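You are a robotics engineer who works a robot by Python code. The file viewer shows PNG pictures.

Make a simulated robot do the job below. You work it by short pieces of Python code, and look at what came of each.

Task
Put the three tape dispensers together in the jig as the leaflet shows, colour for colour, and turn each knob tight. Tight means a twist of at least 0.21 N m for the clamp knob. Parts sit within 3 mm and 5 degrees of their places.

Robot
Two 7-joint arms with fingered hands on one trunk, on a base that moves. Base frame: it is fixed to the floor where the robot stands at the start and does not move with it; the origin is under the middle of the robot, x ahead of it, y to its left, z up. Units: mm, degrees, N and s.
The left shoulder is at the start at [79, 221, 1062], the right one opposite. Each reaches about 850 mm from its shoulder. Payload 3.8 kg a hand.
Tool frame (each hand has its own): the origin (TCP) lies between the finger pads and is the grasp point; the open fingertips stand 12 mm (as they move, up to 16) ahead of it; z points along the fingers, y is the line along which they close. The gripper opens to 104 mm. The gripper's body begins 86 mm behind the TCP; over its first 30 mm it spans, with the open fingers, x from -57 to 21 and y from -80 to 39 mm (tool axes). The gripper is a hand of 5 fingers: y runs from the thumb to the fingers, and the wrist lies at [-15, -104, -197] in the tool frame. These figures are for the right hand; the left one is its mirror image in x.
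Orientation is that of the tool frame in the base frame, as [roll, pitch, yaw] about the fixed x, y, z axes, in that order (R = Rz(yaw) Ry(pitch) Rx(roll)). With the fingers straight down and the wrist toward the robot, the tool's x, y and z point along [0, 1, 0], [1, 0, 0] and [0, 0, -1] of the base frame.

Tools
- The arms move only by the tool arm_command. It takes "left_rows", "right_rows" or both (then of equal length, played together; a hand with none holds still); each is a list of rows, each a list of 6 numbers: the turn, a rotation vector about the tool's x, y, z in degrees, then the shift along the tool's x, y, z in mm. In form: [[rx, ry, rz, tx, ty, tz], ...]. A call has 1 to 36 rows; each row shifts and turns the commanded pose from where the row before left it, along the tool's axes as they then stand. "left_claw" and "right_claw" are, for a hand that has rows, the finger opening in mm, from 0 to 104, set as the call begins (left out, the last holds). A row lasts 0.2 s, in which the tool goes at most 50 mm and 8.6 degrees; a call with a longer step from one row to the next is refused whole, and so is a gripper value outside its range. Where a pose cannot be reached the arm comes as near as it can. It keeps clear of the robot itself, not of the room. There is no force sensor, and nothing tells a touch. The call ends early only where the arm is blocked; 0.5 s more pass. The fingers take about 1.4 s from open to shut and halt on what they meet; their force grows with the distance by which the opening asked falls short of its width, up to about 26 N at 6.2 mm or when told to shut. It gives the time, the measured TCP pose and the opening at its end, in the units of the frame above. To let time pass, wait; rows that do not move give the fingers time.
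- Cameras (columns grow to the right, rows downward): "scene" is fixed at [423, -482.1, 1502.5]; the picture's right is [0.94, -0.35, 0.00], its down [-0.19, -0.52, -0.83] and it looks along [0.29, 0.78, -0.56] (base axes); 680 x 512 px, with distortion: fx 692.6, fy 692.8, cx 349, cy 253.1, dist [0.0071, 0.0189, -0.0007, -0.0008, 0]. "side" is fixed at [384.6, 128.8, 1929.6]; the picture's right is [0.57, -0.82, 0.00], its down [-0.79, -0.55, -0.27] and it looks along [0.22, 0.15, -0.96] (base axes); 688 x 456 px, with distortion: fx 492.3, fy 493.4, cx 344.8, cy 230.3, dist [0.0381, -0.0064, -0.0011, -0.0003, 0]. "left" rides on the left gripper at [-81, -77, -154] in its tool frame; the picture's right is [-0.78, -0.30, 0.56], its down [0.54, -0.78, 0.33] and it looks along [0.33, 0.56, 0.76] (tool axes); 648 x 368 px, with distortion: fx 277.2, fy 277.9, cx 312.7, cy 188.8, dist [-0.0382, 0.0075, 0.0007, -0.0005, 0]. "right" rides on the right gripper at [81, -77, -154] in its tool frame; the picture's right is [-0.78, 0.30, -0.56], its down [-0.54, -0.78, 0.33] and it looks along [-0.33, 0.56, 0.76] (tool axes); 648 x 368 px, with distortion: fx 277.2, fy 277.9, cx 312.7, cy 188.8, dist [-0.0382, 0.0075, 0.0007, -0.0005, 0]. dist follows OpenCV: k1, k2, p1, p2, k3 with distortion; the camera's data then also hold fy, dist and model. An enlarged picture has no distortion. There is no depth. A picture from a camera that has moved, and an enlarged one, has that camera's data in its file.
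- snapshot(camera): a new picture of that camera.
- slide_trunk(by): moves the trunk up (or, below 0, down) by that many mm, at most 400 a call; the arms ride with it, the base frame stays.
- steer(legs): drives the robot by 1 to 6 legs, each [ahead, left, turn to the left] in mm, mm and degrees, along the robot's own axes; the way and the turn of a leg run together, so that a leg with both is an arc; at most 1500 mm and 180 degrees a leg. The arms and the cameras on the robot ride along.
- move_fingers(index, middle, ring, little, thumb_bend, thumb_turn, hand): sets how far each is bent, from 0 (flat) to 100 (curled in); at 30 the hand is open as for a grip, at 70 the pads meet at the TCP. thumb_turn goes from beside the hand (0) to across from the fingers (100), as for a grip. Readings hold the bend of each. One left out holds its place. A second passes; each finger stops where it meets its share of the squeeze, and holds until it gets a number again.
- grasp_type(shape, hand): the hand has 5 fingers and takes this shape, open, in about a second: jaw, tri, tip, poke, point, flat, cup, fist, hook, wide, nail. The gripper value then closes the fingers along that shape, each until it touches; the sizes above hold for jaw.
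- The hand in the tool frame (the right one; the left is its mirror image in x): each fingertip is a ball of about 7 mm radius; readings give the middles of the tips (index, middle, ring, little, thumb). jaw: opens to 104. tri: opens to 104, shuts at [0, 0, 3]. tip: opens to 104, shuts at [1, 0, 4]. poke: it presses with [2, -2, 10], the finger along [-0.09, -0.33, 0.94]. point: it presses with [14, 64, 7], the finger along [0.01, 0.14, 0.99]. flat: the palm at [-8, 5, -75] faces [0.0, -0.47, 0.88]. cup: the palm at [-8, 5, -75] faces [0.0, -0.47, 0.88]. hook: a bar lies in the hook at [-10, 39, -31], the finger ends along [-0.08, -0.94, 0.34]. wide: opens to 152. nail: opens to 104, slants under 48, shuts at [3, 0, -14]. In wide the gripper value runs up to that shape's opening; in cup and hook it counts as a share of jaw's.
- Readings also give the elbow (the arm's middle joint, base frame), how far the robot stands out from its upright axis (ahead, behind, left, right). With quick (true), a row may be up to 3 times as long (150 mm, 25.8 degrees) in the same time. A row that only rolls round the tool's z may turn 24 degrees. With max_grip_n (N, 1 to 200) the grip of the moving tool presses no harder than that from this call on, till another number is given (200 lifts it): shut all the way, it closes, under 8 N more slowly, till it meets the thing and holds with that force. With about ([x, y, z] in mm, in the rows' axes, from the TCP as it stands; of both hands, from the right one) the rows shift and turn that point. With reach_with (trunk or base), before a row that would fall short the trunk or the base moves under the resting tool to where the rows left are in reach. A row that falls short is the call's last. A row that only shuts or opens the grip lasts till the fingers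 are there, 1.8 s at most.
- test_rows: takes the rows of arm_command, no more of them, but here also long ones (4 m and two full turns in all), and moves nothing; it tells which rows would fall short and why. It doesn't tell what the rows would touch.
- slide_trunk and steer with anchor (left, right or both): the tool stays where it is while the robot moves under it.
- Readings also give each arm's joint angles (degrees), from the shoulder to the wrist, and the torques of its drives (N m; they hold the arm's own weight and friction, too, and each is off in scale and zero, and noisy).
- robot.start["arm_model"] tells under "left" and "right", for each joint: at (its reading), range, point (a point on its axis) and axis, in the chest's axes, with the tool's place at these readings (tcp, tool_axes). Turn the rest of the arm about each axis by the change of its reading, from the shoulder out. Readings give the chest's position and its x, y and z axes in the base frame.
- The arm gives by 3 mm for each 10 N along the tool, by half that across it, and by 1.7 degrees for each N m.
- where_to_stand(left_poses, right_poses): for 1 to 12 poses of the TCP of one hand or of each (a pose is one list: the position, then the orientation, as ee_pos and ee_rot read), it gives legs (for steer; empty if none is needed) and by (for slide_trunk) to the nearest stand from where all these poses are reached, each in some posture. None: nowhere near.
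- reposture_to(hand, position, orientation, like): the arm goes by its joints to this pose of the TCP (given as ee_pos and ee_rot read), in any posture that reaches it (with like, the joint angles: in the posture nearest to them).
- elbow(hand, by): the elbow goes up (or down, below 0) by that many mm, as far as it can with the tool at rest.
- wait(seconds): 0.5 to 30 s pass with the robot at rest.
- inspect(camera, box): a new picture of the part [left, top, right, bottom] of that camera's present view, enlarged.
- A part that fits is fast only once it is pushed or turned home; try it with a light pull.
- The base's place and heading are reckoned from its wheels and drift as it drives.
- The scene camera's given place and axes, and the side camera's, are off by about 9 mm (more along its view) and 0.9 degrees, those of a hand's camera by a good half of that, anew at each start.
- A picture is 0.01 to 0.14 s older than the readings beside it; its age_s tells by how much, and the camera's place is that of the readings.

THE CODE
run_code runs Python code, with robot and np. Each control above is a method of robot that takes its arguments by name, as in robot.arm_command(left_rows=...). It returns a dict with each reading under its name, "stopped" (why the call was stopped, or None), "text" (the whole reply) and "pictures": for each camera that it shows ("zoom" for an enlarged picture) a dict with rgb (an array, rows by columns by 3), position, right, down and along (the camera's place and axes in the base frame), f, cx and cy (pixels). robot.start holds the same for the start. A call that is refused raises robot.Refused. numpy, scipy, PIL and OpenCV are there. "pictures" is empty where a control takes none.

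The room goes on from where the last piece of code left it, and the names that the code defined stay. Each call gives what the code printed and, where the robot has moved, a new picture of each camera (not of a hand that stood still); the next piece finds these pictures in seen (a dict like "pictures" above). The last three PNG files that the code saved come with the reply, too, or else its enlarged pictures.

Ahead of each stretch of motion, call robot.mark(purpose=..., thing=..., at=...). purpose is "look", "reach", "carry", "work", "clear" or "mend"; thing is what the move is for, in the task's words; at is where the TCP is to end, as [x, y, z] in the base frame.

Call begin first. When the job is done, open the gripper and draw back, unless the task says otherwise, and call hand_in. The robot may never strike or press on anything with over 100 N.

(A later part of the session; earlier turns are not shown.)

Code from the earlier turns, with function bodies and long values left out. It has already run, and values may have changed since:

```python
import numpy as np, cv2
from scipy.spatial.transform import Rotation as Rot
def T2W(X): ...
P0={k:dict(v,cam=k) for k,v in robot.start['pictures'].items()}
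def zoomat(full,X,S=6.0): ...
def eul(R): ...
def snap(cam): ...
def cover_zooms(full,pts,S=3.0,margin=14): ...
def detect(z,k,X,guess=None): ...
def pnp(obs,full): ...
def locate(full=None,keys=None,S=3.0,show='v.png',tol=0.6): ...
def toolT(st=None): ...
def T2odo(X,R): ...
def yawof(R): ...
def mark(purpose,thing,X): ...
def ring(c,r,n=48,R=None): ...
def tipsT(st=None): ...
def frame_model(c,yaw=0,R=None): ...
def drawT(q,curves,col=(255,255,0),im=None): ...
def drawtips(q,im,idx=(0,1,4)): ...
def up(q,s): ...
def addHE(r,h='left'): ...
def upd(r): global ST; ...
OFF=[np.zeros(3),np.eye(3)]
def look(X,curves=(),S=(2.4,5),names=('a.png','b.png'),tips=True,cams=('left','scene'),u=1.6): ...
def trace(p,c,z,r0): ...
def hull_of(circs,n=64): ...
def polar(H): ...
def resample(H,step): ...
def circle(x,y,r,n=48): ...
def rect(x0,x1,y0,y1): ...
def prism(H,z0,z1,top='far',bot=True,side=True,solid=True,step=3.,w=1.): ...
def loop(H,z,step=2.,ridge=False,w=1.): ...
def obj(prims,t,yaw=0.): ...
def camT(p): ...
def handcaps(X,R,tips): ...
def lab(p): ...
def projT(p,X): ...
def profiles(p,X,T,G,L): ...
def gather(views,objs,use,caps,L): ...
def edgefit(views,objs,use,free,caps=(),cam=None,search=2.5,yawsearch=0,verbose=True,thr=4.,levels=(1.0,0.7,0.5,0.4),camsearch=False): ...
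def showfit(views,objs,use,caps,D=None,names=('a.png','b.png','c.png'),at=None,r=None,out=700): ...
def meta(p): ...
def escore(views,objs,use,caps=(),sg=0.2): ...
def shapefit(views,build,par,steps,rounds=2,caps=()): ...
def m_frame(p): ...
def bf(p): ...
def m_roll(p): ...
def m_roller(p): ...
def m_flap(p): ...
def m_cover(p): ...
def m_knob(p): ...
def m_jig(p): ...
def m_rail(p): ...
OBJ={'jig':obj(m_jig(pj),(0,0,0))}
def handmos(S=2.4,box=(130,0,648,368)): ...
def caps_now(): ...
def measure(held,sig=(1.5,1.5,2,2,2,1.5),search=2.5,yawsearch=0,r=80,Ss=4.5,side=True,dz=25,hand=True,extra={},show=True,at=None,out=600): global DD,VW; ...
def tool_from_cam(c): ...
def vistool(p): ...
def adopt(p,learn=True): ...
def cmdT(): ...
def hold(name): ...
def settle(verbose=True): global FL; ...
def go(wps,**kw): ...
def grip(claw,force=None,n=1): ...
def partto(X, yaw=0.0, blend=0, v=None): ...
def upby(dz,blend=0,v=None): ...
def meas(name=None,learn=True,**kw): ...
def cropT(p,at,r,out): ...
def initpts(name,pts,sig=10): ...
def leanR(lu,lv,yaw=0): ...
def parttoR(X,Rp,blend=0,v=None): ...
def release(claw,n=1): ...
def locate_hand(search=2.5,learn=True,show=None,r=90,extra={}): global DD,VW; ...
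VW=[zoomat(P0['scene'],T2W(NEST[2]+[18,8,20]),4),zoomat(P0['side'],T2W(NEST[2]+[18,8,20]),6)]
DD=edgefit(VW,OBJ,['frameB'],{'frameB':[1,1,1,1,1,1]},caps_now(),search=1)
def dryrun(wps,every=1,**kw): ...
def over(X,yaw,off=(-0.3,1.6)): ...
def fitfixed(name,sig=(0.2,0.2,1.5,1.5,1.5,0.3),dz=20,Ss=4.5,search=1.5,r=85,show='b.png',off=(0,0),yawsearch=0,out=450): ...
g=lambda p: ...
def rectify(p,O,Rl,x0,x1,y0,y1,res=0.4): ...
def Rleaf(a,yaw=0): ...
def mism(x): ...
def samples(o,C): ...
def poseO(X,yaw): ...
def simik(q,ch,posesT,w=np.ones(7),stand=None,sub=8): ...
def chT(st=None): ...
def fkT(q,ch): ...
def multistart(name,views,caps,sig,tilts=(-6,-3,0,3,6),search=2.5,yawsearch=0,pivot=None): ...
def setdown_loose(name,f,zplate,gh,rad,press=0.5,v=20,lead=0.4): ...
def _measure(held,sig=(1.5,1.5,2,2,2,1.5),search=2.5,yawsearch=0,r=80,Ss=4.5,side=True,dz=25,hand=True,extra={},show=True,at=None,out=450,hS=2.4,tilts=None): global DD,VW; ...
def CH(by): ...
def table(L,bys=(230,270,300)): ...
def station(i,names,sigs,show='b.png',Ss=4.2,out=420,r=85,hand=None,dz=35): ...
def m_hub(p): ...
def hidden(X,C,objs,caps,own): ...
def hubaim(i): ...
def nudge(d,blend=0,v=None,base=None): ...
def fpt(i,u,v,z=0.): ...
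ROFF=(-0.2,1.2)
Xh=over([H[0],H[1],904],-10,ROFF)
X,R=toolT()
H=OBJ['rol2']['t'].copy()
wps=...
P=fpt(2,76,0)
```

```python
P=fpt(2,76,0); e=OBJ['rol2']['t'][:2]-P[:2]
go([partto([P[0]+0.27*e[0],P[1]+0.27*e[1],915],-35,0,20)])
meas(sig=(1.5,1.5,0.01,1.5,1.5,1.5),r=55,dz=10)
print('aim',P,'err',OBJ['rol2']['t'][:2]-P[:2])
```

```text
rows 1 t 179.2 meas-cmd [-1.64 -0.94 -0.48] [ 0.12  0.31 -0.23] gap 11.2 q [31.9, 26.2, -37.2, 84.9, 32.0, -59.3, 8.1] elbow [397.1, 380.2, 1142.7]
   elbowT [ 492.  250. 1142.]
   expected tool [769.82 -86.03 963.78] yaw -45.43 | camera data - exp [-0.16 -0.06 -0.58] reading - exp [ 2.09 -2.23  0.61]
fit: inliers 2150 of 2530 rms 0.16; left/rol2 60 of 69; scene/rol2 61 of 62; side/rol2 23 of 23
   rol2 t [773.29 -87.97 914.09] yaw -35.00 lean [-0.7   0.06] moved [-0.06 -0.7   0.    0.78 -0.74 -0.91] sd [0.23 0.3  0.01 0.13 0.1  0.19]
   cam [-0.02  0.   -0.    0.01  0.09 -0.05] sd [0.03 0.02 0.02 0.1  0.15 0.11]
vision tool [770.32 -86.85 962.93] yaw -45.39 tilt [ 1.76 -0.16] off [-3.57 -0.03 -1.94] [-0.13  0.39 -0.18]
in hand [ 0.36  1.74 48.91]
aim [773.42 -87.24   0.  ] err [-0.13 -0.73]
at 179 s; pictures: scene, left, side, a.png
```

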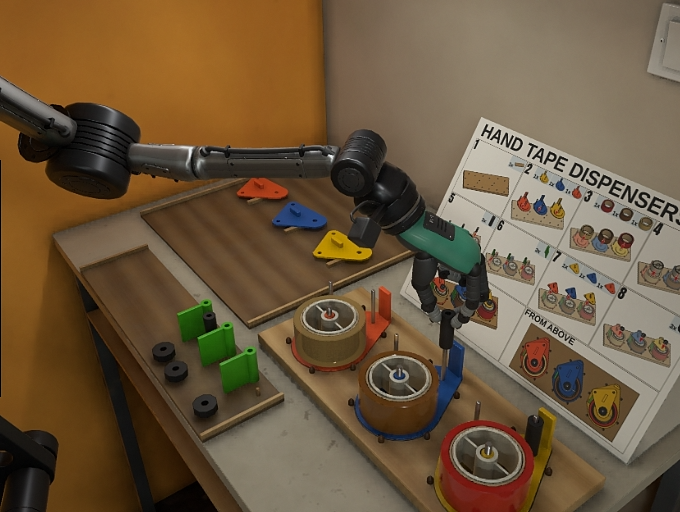

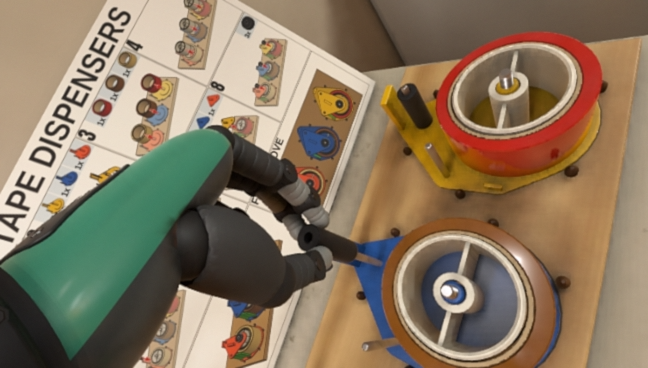

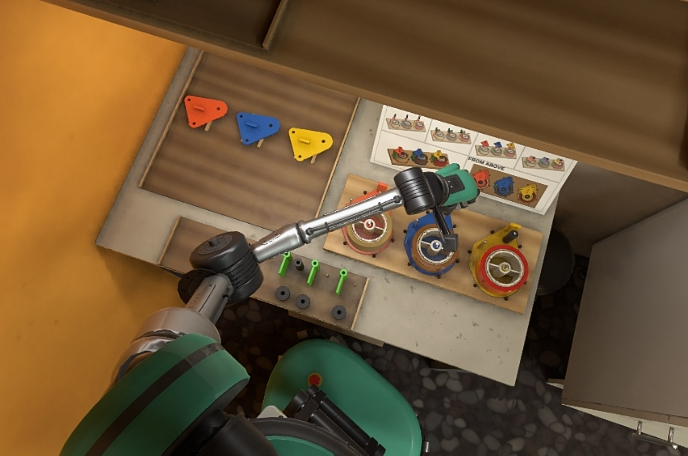

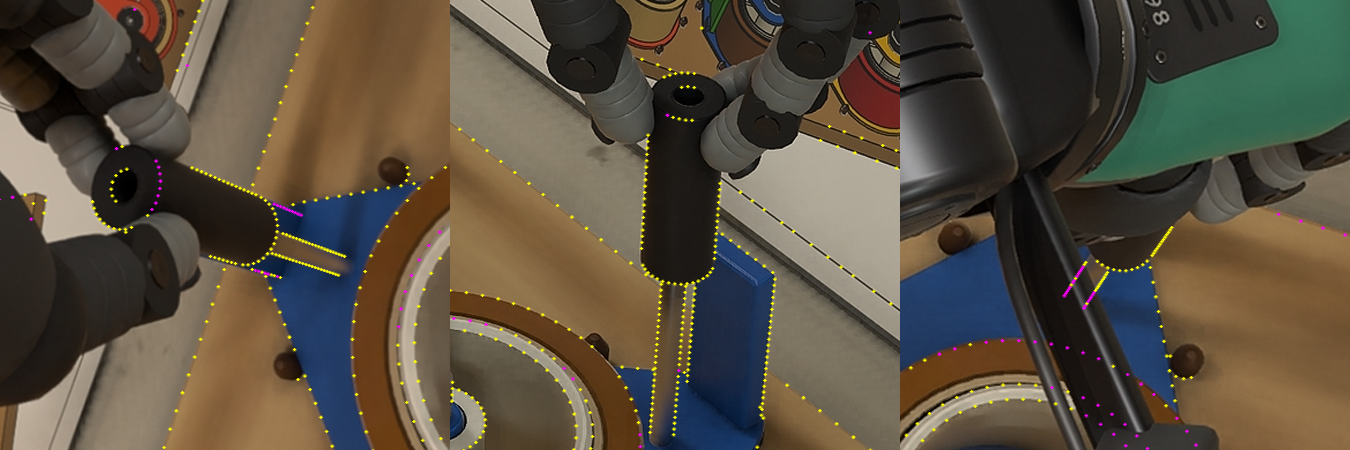

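```python
P=fpt(2,76,0); e=OBJ['rol2']['t'][:2]-P[:2]
go([nudge([-0.7*e[0],-0.7*e[1],-1.0],0,12),nudge([-0.7*e[0],-0.7*e[1],-7],0,18)])
meas(sig=(2,2,0.01,1.5,1.5,2.5),r=55,dz=10)
print('aim',P,'err',OBJ['rol2']['t'][:2]-P[:2])
```

```text
rows 2 t 180.1 meas-cmd [-1.18  1.05 -0.78] [ 0.07  0.23 -0.23] gap 11.8 q [31.7, 26.0, -37.3, 84.0, 31.9, -58.3, 7.8] elbow [393.9, 375.8, 1138.0]
   elbowT [ 487.  246. 1137.]
   expected tool [770.4  -86.34 955.93] yaw -45.39 | camera data - exp [-0.54  0.48  1.23] reading - exp [2.6  0.36 1.16]
fit: inliers 2150 of 2521 rms 0.17; left/rol2 56 of 67; scene/rol2 58 of 62; side/rol2 16 of 16
   rol2 t [773.82 -86.59 907.99] yaw -35.00 lean [-0.24 -0.92] moved [0.98 0.46 0.   0.44 0.87 0.9 ] sd [0.25 0.33 0.01 0.15 0.12 0.21]
   cam [-0.05  0.01 -0.01  0.05  0.2  -0.08] sd [0.03 0.02 0.02 0.1  0.15 0.11]
vision tool [771.07 -86.17 956.67] yaw -45.37 tilt [ 1.85 -0.2 ] off [-2.98  0.31 -1.2 ] [-0.15  0.29 -0.16]
in hand [ 0.67  1.   48.75]
aim [773.42 -87.24   0.  ] err [0.4  0.65]
at 180 s; pictures: scene, left, side, a.png
```

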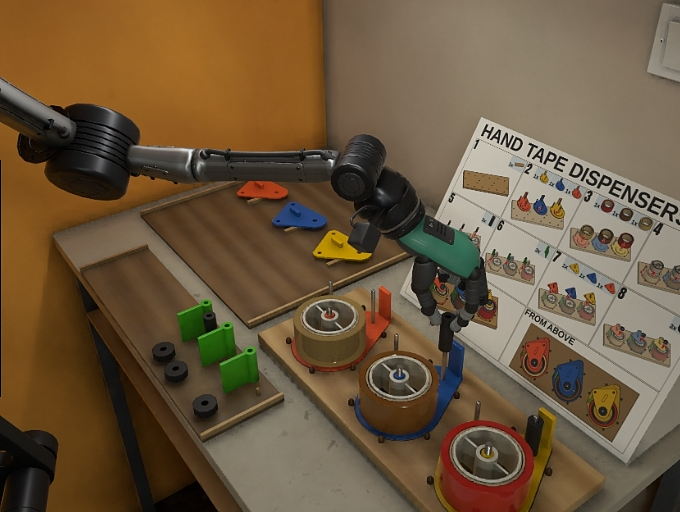

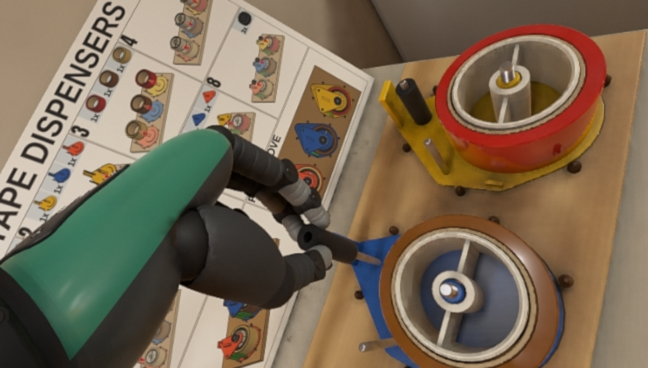

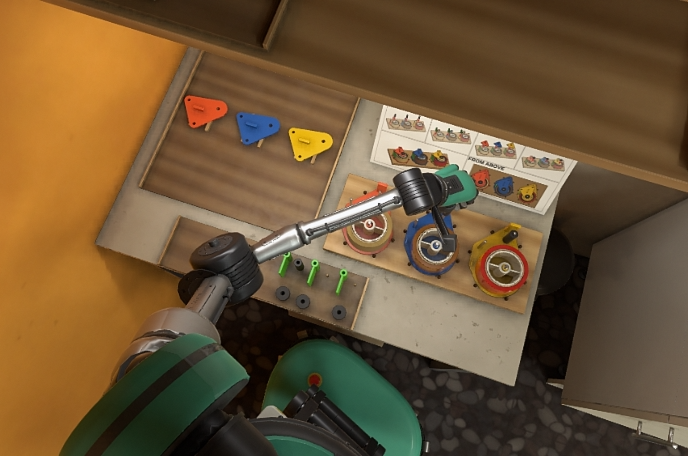

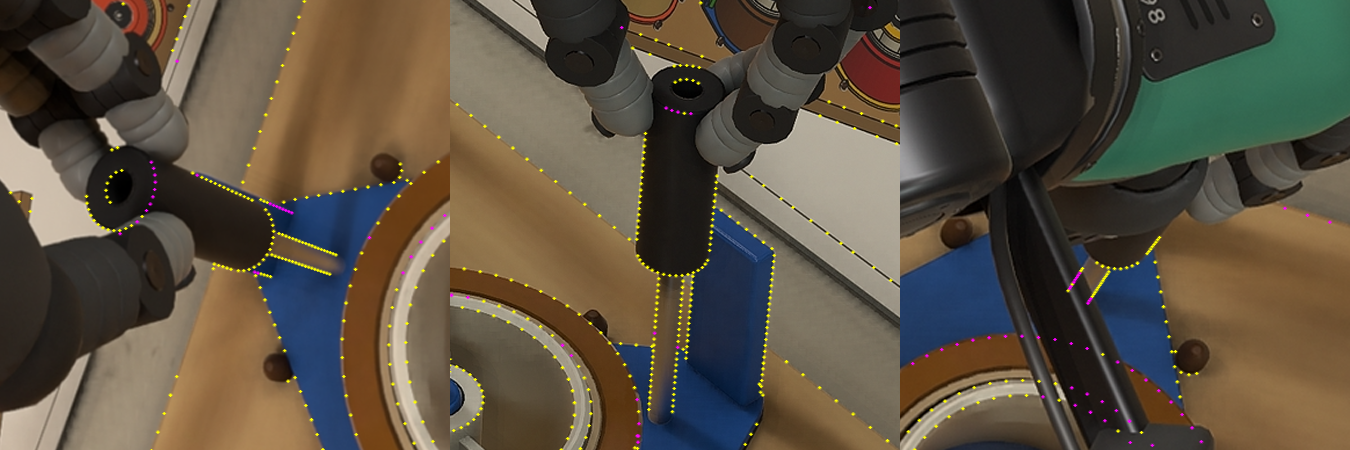

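```python
X,R=cmdT()
go([nudge([-0.2,-0.1,914.5-X[2]],0,50)])
meas(sig=(2,2,0.01,1.5,1.5,2.5),r=55,dz=30,show=False)
if OBJ['rol2']['t'][2]<869:
    mark('clear','black roller',cmdT()[0])
    release(34)
    OBJ['rol2']['t'][2]=853.5
    meas('rol2',sig=(0.7,0.7,0.01,1,1,3),r=55,dz=35)
else: showfit(VW,OBJ,None,caps_now(),DD,at=OBJ['rol2']['t']+[0,0,25],r=60,out=450)
fitfixed('rol1',sig=(0.2,0.2,0.01,1,1,0.3),dz=40,r=55,show=None)
```

```text
rows 3 t 181.1 meas-cmd [-1.42  0.7  -2.11] [ 0.12  0.31 -0.23] gap 12.9 q [30.2, 24.1, -38.4, 77.9, 30.8, -52.1, 6.1] elbow [388.7, 368.6, 1133.6]
   elbowT [ 480.  241. 1133.]
   expected tool [770.87 -86.27 914.5 ] yaw -45.37 | camera data - exp [-0.28  1.26 -0.47] reading - exp [ 1.61 -0.07 -0.91]
fit: inliers 1759 of 2132 rms 0.18; left/rol2 52 of 60; scene/rol2 50 of 55; side/rol2 15 of 15
   rol2 t [773.34 -86.63 865.55] yaw -35.01 lean [-0.13 -0.32] moved [-0.6   0.11 -0.   -0.28  0.06 -0.27] sd [0.24 0.38 0.01 0.16 0.1  0.21]
   cam [ 0.    0.01 -0.    0.03 -0.01  0.04] sd [0.04 0.03 0.02 0.09 0.13 0.12]
vision tool [770.6  -85.75 913.74] yaw -45.38 tilt [ 1.79 -0.13] off [-3.38  0.73 -1.96] [-0.1   0.37 -0.17]
in hand [ 0.34  1.42 48.26]
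gap 36.0 tips [[-9.3, 22.9, 3.0], [9.3, 24.7, 3.2]] [0.5, -24.9, 3.5] t 182.8
   expected tool [770.6  -85.75 913.74] yaw -45.38 | camera data - exp [0.27 0.41 0.7 ] reading - exp [ 2.18 -0.99  0.24]
fit: inliers 1871 of 2224 rms 0.18; left/rol2 78 of 84; scene/rol2 76 of 81; side/rol2 25 of 25
   rol2 t [773.63 -87.31 853.24] yaw -35.01 lean [ 0.13 -0.04] moved [-0.28  0.26  0.    0.3  -0.68 -0.26] sd [0.2  0.28 0.01 0.17 0.11 0.2 ]
   cam [ 0.    0.01  0.    0.03 -0.01  0.04] sd [0.04 0.03 0.02 0.09 0.13 0.12]
vision tool [770.95 -86.26 914.11] yaw -45.37 tilt [ 1.85 -0.17] off [-2.91  0.35 -1.58] [-0.12  0.3  -0.16]
fit: inliers 157 of 162 rms 0.16; scene/rol1 60 of 61; side/rol1 97 of 101
   rol1 t [572.38 183.37 835.44] yaw -0.00 lean [0.11 0.1 ] moved [-0.04  0.05  0.    0.02  0.09 -0.1 ] sd [0.17 0.17 0.01 0.15 0.16 0.18]
at 183 s; pictures: scene, left, side, a.png
```

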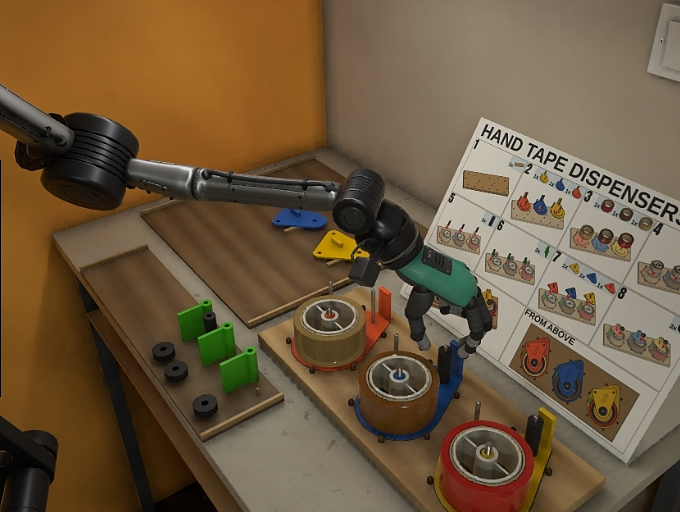

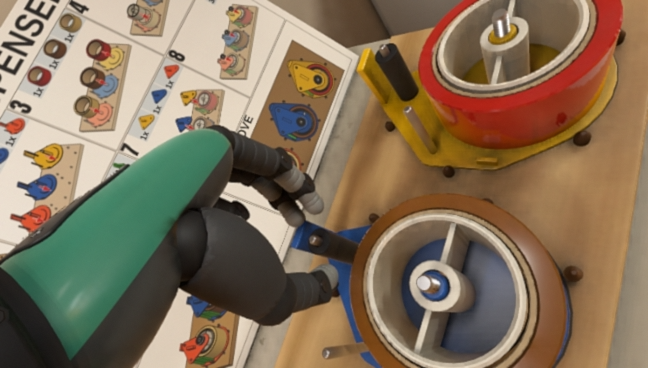

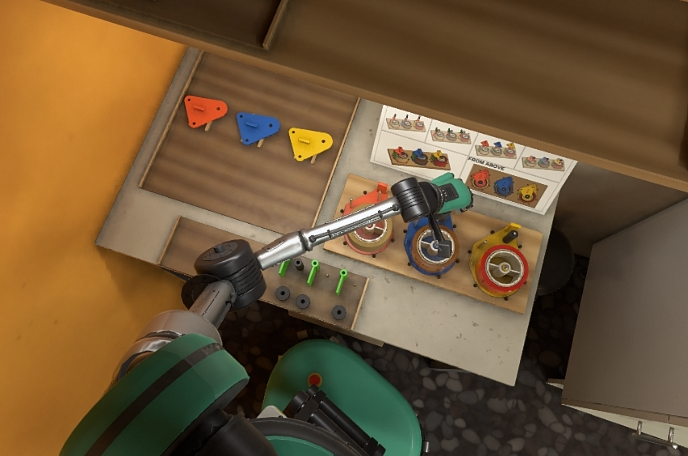

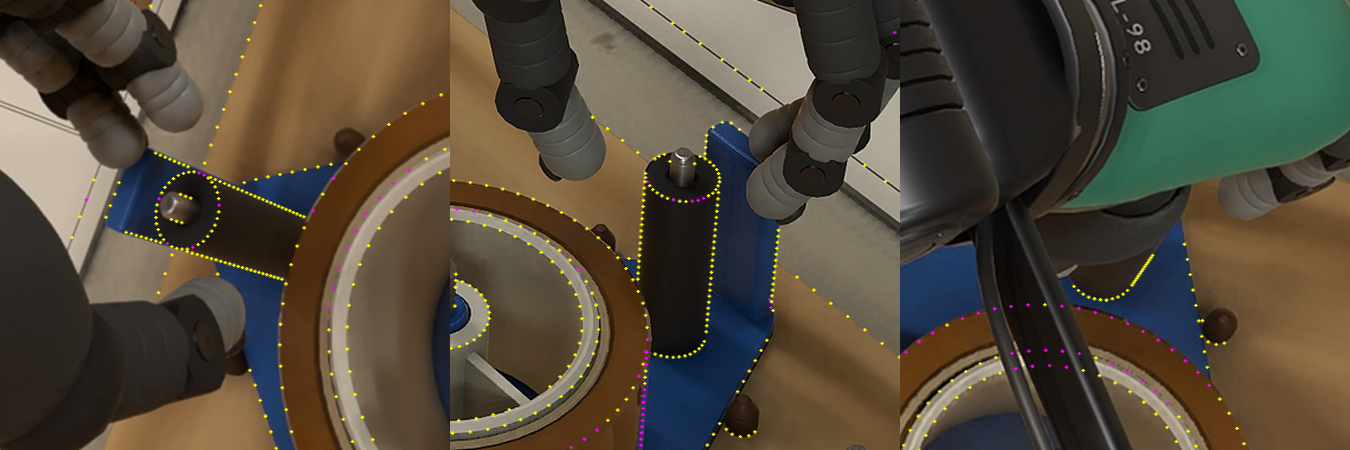

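```python
OFF[0]=np.array([-2.7,1.2,-0.3]); OFF[1]=Rot.from_rotvec(np.radians([0.0,0.1,-0.2])).as_matrix()
H=OBJ['rol1']['t'].copy(); ROFF=(-0.1,1.9)
Xh=over([H[0],H[1],904],-10,ROFF)
mark('reach','black roller',over([H[0],H[1],885],-10,ROFF))
wps=[upby(34,18),(Xh+[20,-26,42],-12,30),(Xh,-10,0,80)]
go(wps,claw=37)
meas('rol1',sig=(0.2,0.2,0.01,0.5,0.5,0.3),r=55,dz=40)
X,R=toolT(); print('roller in tool',R.T@(OBJ['rol1']['t']+[0,0,45]-X))
```

```text
rows 12 t 185.6 meas-cmd [-0.16 -0.68 -1.61] [-0.22  0.28 -0.41] gap 39.0 q [-46.4, 51.4, 0.3, 131.0, 1.9, -51.0, 59.4] elbow [132.3, 519.0, 1210.4]
   elbowT [ 277.  458. 1209.]
   expected tool [570.53 183.8  904.  ] yaw -10.00 | camera data - exp [-1.45 -1.93 -1.42] reading - exp [ 1.9  -2.52 -1.31]
fit: inliers 2226 of 2469 rms 0.18; left/rol1 98 of 108; scene/rol1 51 of 57; side/rol1 39 of 46
   rol1 t [572.24 183.2  835.43] yaw -0.00 lean [0.13 0.04] moved [ 0.06  0.02 -0.   -0.14 -0.17 -0.01] sd [0.14 0.15 0.01 0.12 0.11 0.17]
   cam [ 0.01  0.    0.    0.02 -0.03 -0.02] sd [0.04 0.02 0.02 0.08 0.15 0.11]
vision tool [570.52 182.78 902.59] yaw -10.17 tilt [-0.16 -0.14] off [-2.42  0.22 -1.71] [-0.18  0.22 -0.37]
roller in tool [ 0.78  1.67 22.15]
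at 186 s; pictures: scene, left, side, a.png
```

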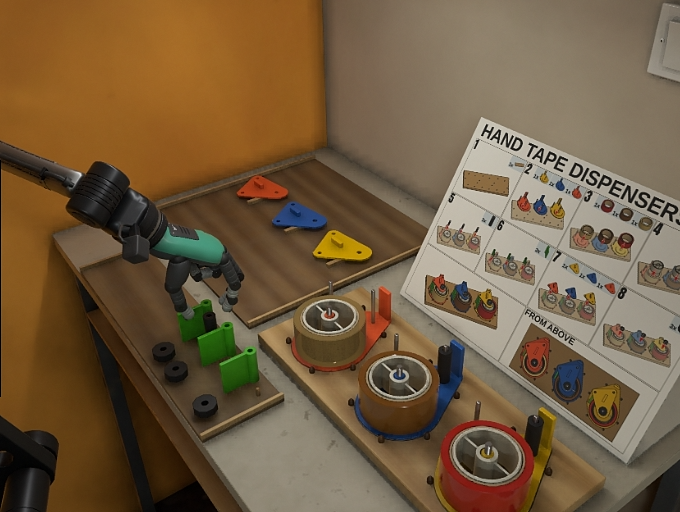

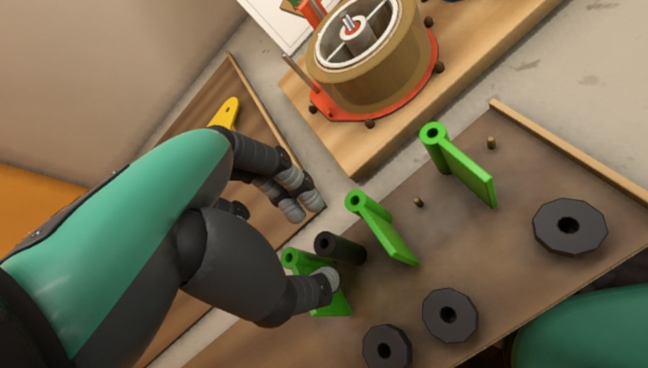

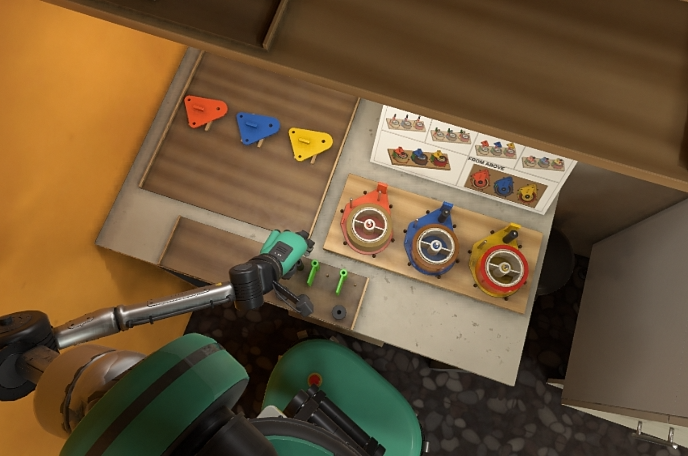

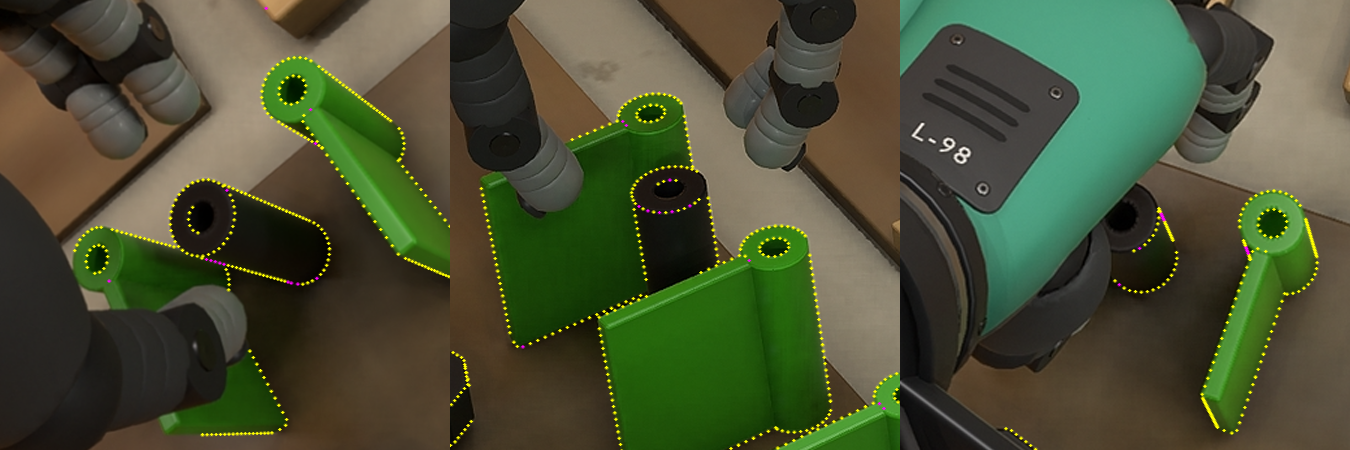

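```python
H=OBJ['rol1']['t'].copy()
go([(over([H[0],H[1],884.6],-10,(0.1,2.1)),-10,0,55)],claw=31)
grip(10)
meas('rol1',sig=(2.5,2.5,0.01,1.5,1.5,0.7),r=55,dz=35,tilts=(-2,0,2)); hold('rol1')
```

```text
rows 2 t 186.5 meas-cmd [ 0.78 -0.04 -0.12] [ 0.03  0.14 -0.58] gap 28.7 q [-44.2, 49.6, -2.6, 128.0, -0.6, -49.7, 59.2] elbow [130.5, 515.1, 1203.2]
   elbowT [ 274.  454. 1202.]
   expected tool [570.16 183.47 884.6 ] yaw -10.00 | camera data - exp [ 0.02 -0.76  0.03] reading - exp [ 3.   -1.15  1.59]
gap 12.1 tips [[-9.6, 10.5, 2.2], [8.8, 10.5, 3.5]] [0.2, -12.1, 2.1] t 188.0
   expected tool [570.16 183.47 884.6 ] yaw -10.00 | camera data - exp [ 0.17 -0.76  0.08] reading - exp [ 2.97 -1.25  1.19]
fit: inliers 2012 of 2223 rms 0.18; left/rol1 51 of 60; scene/rol1 17 of 23; side/rol1 14 of 15
   rol1 t [571.96 184.14 835.81] yaw -0.01 lean [ 2.07 -1.31] moved [-0.07  0.52  0.   -0.36 -0.15  0.07] sd [0.37 0.47 0.01 0.24 0.17 0.42]
   cam [ 0.01  0.    0.    0.02 -0.04  0.01] sd [0.04 0.02 0.02 0.08 0.14 0.11]
vision tool [570.53 182.83 885.16] yaw -10.16 tilt [0.13 0.3 ] off [-1.89 -0.28 -1.15] [ 0.14  0.18 -0.53]
in hand [ 1.27  1.11 49.36]
at 188 s; pictures: scene, left, side, a.png
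```

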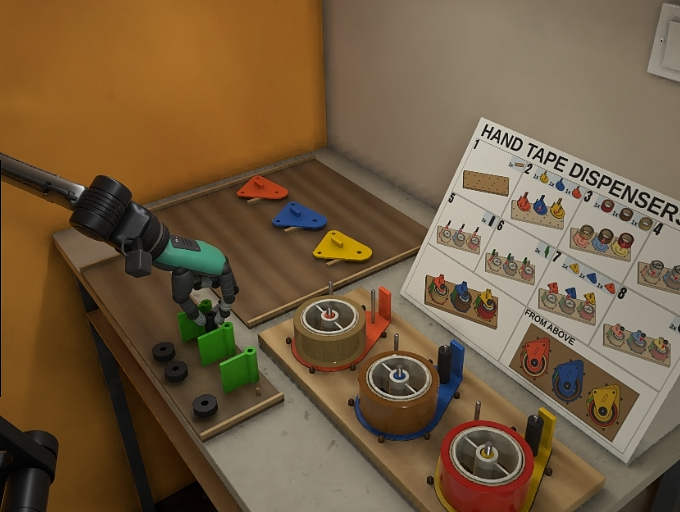

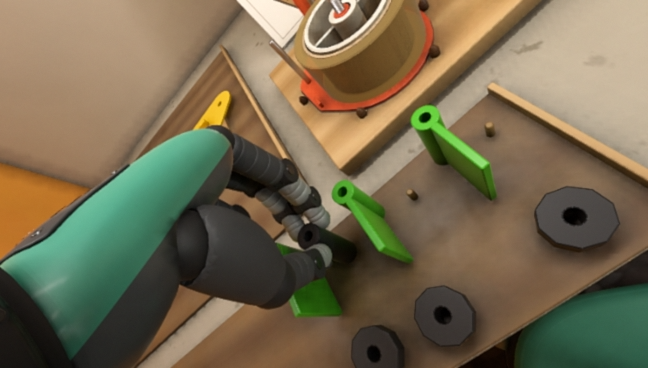

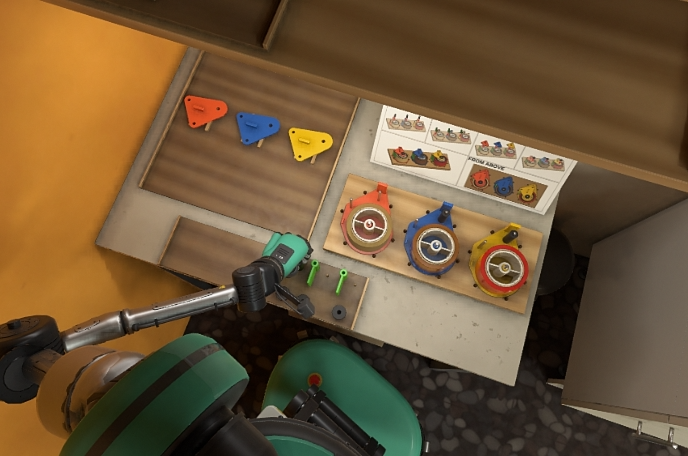

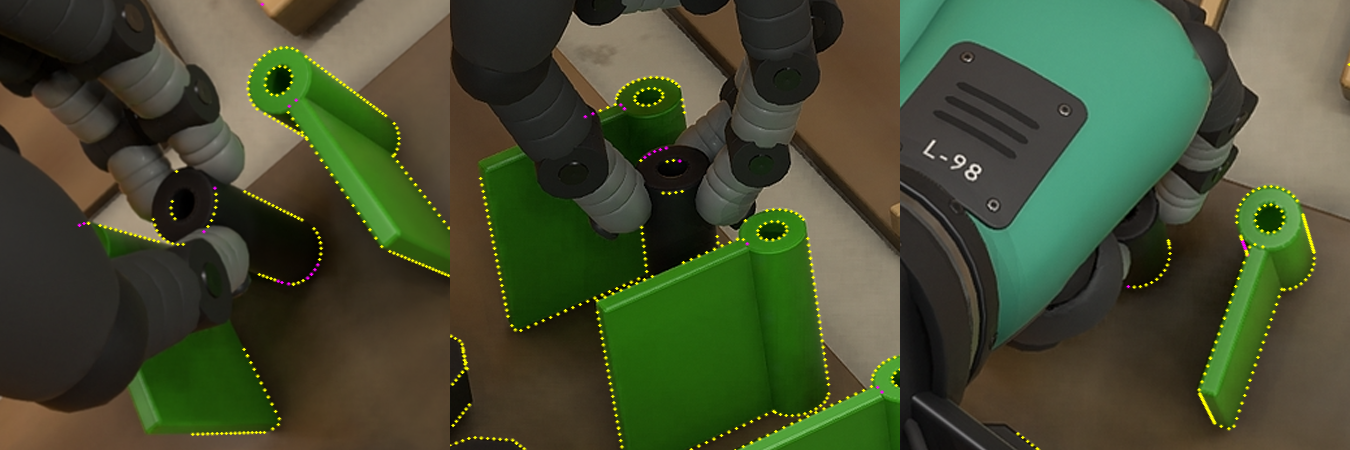

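```python
H=OBJ['rol1']['t'].copy(); P=fpt(1,76,0)
mark('carry','black roller',partto([P[0],P[1],866],-35)[0])
OFF[0]=np.array([-2.6,1.0,-1.5]); OFF[1]=Rot.from_rotvec(np.radians([-0.1,0.2,-0.2])).as_matrix()
wps=[upby(55,25),partto([H[0]+40,H[1]-18,933],-8,35),partto([P[0]-12,P[1]+8,935],-35,15),partto([P[0],P[1],918],-35,0,60)]
dryrun(wps+[partto([P[0],P[1],866],-35)])
go(wps)
meas(tilts=(-3,0,3),sig=(3,3,0.01,2,2,1.5),r=55,dz=10,extra={'frameR':(0.1,0.1,0.5,0.5,0.5,0.2)})
P=fpt(1,76,0); print('aim',P,'err',OBJ['rol1']['t'][:2]-P[:2])
```

```text
every row is in reach
rows 10 t 190.5 meas-cmd [-0.06 -0.01  0.8 ] [ 0.1  -0.08 -0.37] gap 11.4 q [19.8, 51.5, -30.7, 96.8, 53.1, -49.6, 1.4] elbow [329.0, 490.2, 1187.4]
   elbowT [ 457.  374. 1186.]
   expected tool [770.04  63.77 967.28] yaw -45.11 | camera data - exp [ 0.59 -0.84  1.4 ] reading - exp [ 2.15 -1.68  2.3 ]
fit: inliers 2521 of 2970 rms 0.16; left/frameR 123 of 191; left/rol1 62 of 67; scene/frameR 152 of 159; scene/rol1 65 of 69; side/frameR 116 of 157; side/rol1 32 of 36
   rol1 t [773.23  61.   919.59] yaw -34.98 lean [-0.12  0.52] moved [-0.    0.04  0.   -0.04 -0.01  0.03] sd [0.22 0.25 0.01 0.13 0.1  0.17]
   frameR t [696.76  62.51 850.44] yaw -0.36 lean [0.04 0.04] moved [-0.03  0.02  0.03 -0.02 -0.08 -0.05] sd [0.08 0.08 0.1  0.09 0.11 0.17]
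   cam [-0.   -0.   -0.    0.    0.01 -0.03] sd [0.02 0.02 0.01 0.09 0.11 0.12]
vision tool [771.06  62.62 968.69] yaw -45.17 tilt [ 1.38 -2.07] off [-1.3   0.19 -0.09] [-0.03  0.05 -0.26]
in hand [ 0.81  0.58 49.17]
aim [772.76  62.03   0.  ] err [ 0.46 -1.03]
at 191 s; pictures: scene, left, side, a.png
```

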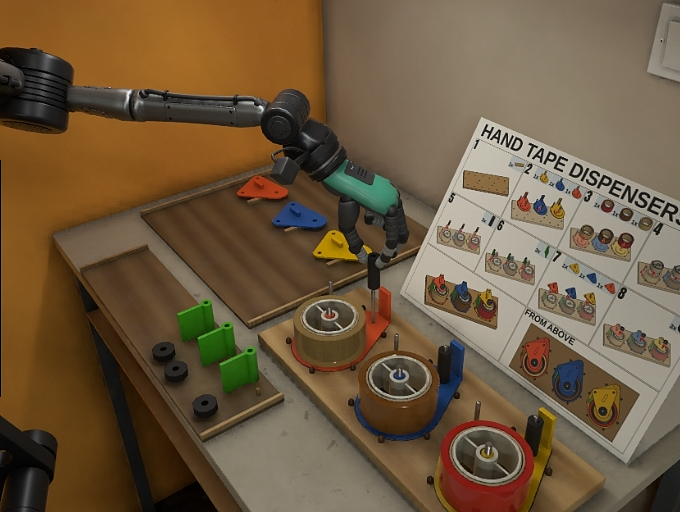

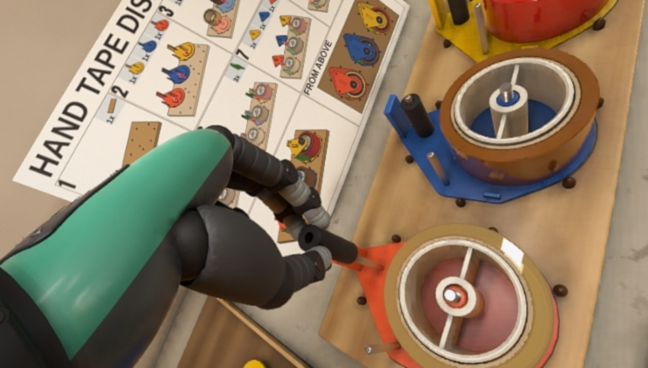

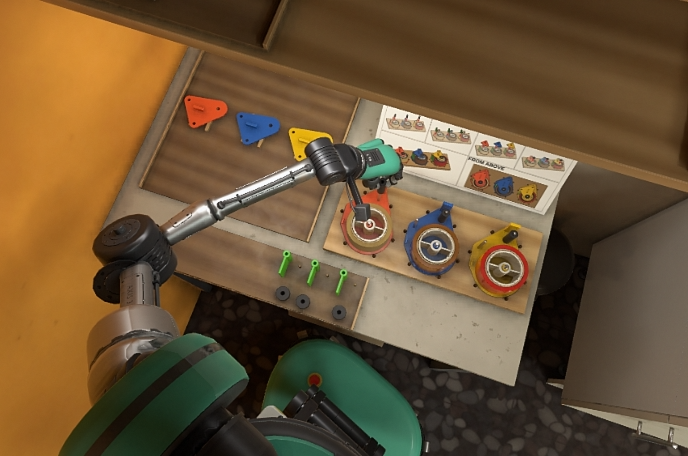

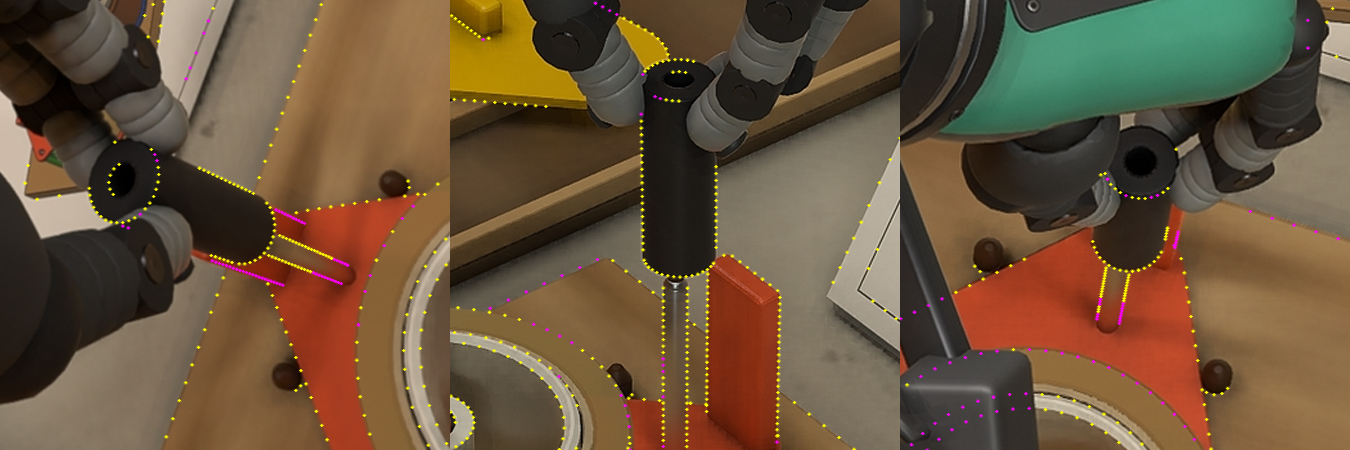

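```python
P=fpt(1,76,0); e=OBJ['rol1']['t'][:2]-P[:2]
go([nudge([-0.6*e[0],-0.55*e[1],-4.5],0,22),nudge([-0.6*e[0],-0.55*e[1],-11.5],0,18)])
meas(sig=(2,2,0.01,1.5,1.5,2.5),r=55,dz=10)
print('aim',P,'err',OBJ['rol1']['t'][:2]-P[:2])
```

```text
rows 2 t 191.4 meas-cmd [ 0.97  1.33 -2.1 ] [ 0.19 -0.13 -0.17] gap 11.8 q [19.1, 50.9, -31.1, 95.2, 52.8, -47.9, 0.5] elbow [334.3, 489.7, 1183.2]
   elbowT [ 462.  372. 1182.]
   expected tool [770.78  63.19 957.19] yaw -45.17 | camera data - exp [ 0.03  0.39 -2.07] reading - exp [ 2.5   0.45 -2.  ]
fit: inliers 2382 of 2794 rms 0.17; left/rol1 62 of 64; scene/rol1 63 of 67; side/rol1 35 of 36
   rol1 t [773.22  62.87 905.97] yaw -34.98 lean [-0.24  0.53] moved [-0.01 -0.12  0.    0.28  1.3  -2.12] sd [0.24 0.27 0.01 0.13 0.11 0.17]
   cam [-0.01  0.   -0.    0.01  0.05 -0.02] sd [0.02 0.02 0.01 0.09 0.11 0.11]
vision tool [770.92  64.45 954.93] yaw -45.10 tilt [ 1.48 -2.06] off [-1.53  1.44 -2.35] [ 0.   -0.04 -0.18]
in hand [ 0.86  0.6  49.03]
aim [772.76  62.03   0.  ] err [0.46 0.84]
at 191 s; pictures: scene, left, side, a.png
```

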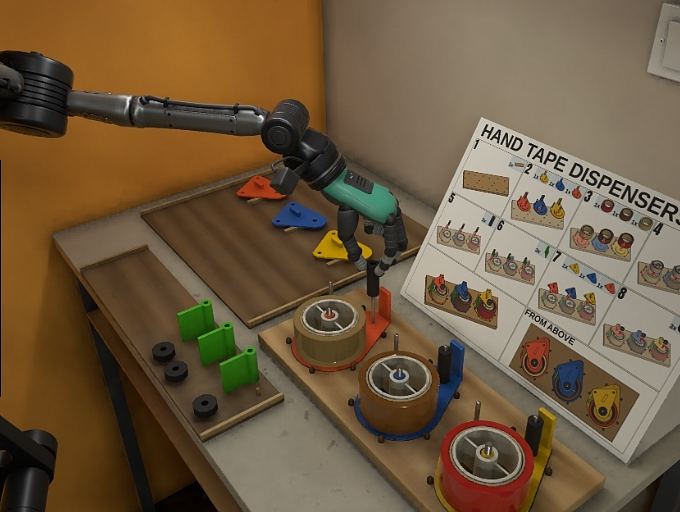

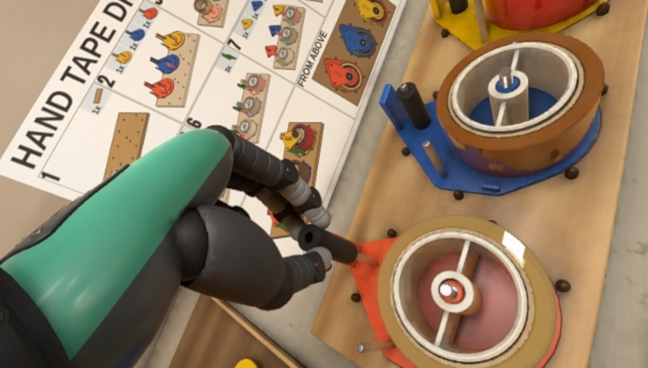

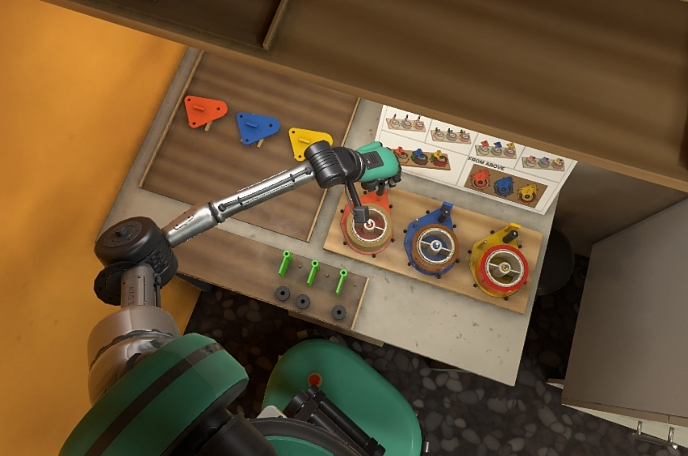

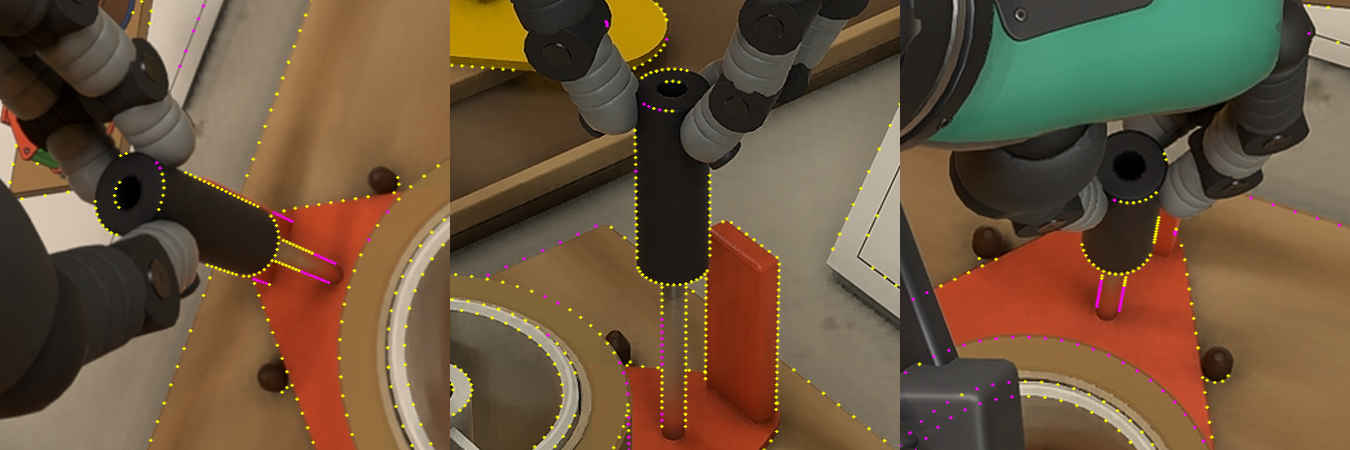

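```python
X,R=cmdT()
go([nudge([-0.2,-1.0,914.7-X[2]],0,50)])
meas(sig=(2,2,0.01,1.5,1.5,2.5),r=55,dz=30,show=False)
if OBJ['rol1']['t'][2]<869:
    mark('clear','black roller',cmdT()[0])
    release(34)
    OBJ['rol1']['t'][2]=853.5
    meas('rol1',sig=(0.7,0.7,0.01,1,1,3),r=55,dz=35)
else: showfit(VW,OBJ,None,caps_now(),DD,at=OBJ['rol1']['t']+[0,0,25],r=60,out=450)
X=np.array([565,148,860.]); V=[zoomat(P0['scene'],T2W(X),4.2),zoomat(P0['side'],T2W(X),6)]; caps=caps_now()
D=edgefit(V,OBJ,list(OBJ),{k:(0.2,0.2,1.5,1.5,1.5,0.3) for k in('flap1','flap2','flap3')},caps,search=1.5)
showfit(V,OBJ,None,caps,D,at=X,r=110,out=600,names=('b.png',))
```

```text
rows 3 t 192.5 meas-cmd [-2.22  1.24 -0.86] [ 0.15  0.01 -0.28] gap 11.8 q [17.8, 48.0, -32.7, 90.2, 51.6, -43.3, -2.1] elbow [330.7, 478.8, 1170.6]
   elbowT [ 456.  363. 1170.]
   expected tool [770.72  63.45 914.7 ] yaw -45.10 | camera data - exp [-2.18  1.72 -0.12] reading - exp [-0.72  0.01  1.49]
fit: inliers 1650 of 2371 rms 0.19; left/rol1 63 of 66; scene/rol1 58 of 65; side/rol1 38 of 39
   rol1 t [771.78  63.78 866.53] yaw -34.99 lean [-0.89 -0.26] moved [ 0.79 -0.65  0.   -1.24  1.91  0.79] sd [0.2  0.27 0.01 0.15 0.11 0.17]
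   cam [-0.    0.01  0.04 -0.1  -0.02 -0.01] sd [0.03 0.03 0.02 0.11 0.13 0.12]
vision tool [768.7   64.76 915.16] yaw -45.04 tilt [ 1.54 -1.94] off [-3.83  2.12 -1.89] [ 0.13 -0.05 -0.12]
in hand [ 1.73  0.78 48.7 ]
gap 34.2 tips [[-8.4, 24.3, 3.9], [9.1, 24.2, 4.1]] [1.3, -25.2, 2.8] t 194.2
   expected tool [768.7   64.76 915.16] yaw -45.04 | camera data - exp [-0.27  0.53 -0.32] reading - exp [ 1.2  -1.27  1.33]
fit: inliers 1738 of 2539 rms 0.20; left/rol1 70 of 85; scene/rol1 84 of 89; side/rol1 90 of 91
   rol1 t [771.74  63.52 853.16] yaw -34.99 lean [-0.13 -0.18] moved [-0.09  0.76  0.   -0.04 -0.26 -0.34] sd [0.18 0.21 0.01 0.15 0.11 0.19]
   cam [-0.01  0.02  0.02 -0.03  0.09  0.06] sd [0.04 0.03 0.03 0.11 0.15 0.13]
vision tool [769.28  64.69 915.51] yaw -45.27 tilt [ 1.6  -1.99] off [-3.25  2.22 -1.54] [ 0.11 -0.13 -0.35]
fit: inliers 1286 of 1466 rms 0.16; scene/flap1 113 of 119; scene/flap2 128 of 131; scene/flap3 129 of 131; side/flap1 140 of 140; side/flap2 138 of 142; side/flap3 146 of 153
   flap1 t [582.44 213.38 835.31] yaw 0.17 lean [0.1 0.1] moved [-0.03  0.07  0.08 -0.06 -0.01 -0.02] sd [0.13 0.14 0.2  0.1  0.11 0.14]
   flap2 t [582.23 148.27 835.45] yaw 0.37 lean [0.13 0.03] moved [ 0.03  0.08  0.18 -0.07  0.06  0.  ] sd [0.13 0.14 0.2  0.1  0.1  0.13]
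   flap3 t [582.08  83.05 835.51] yaw 0.25 lean [0.13 0.08] moved [-0.02  0.06 -0.03 -0.04 -0.03 -0.  ] sd [0.12 0.14 0.16 0.1  0.09 0.13]
at 194 s; pictures: scene, left, side, a.png, b.png
```

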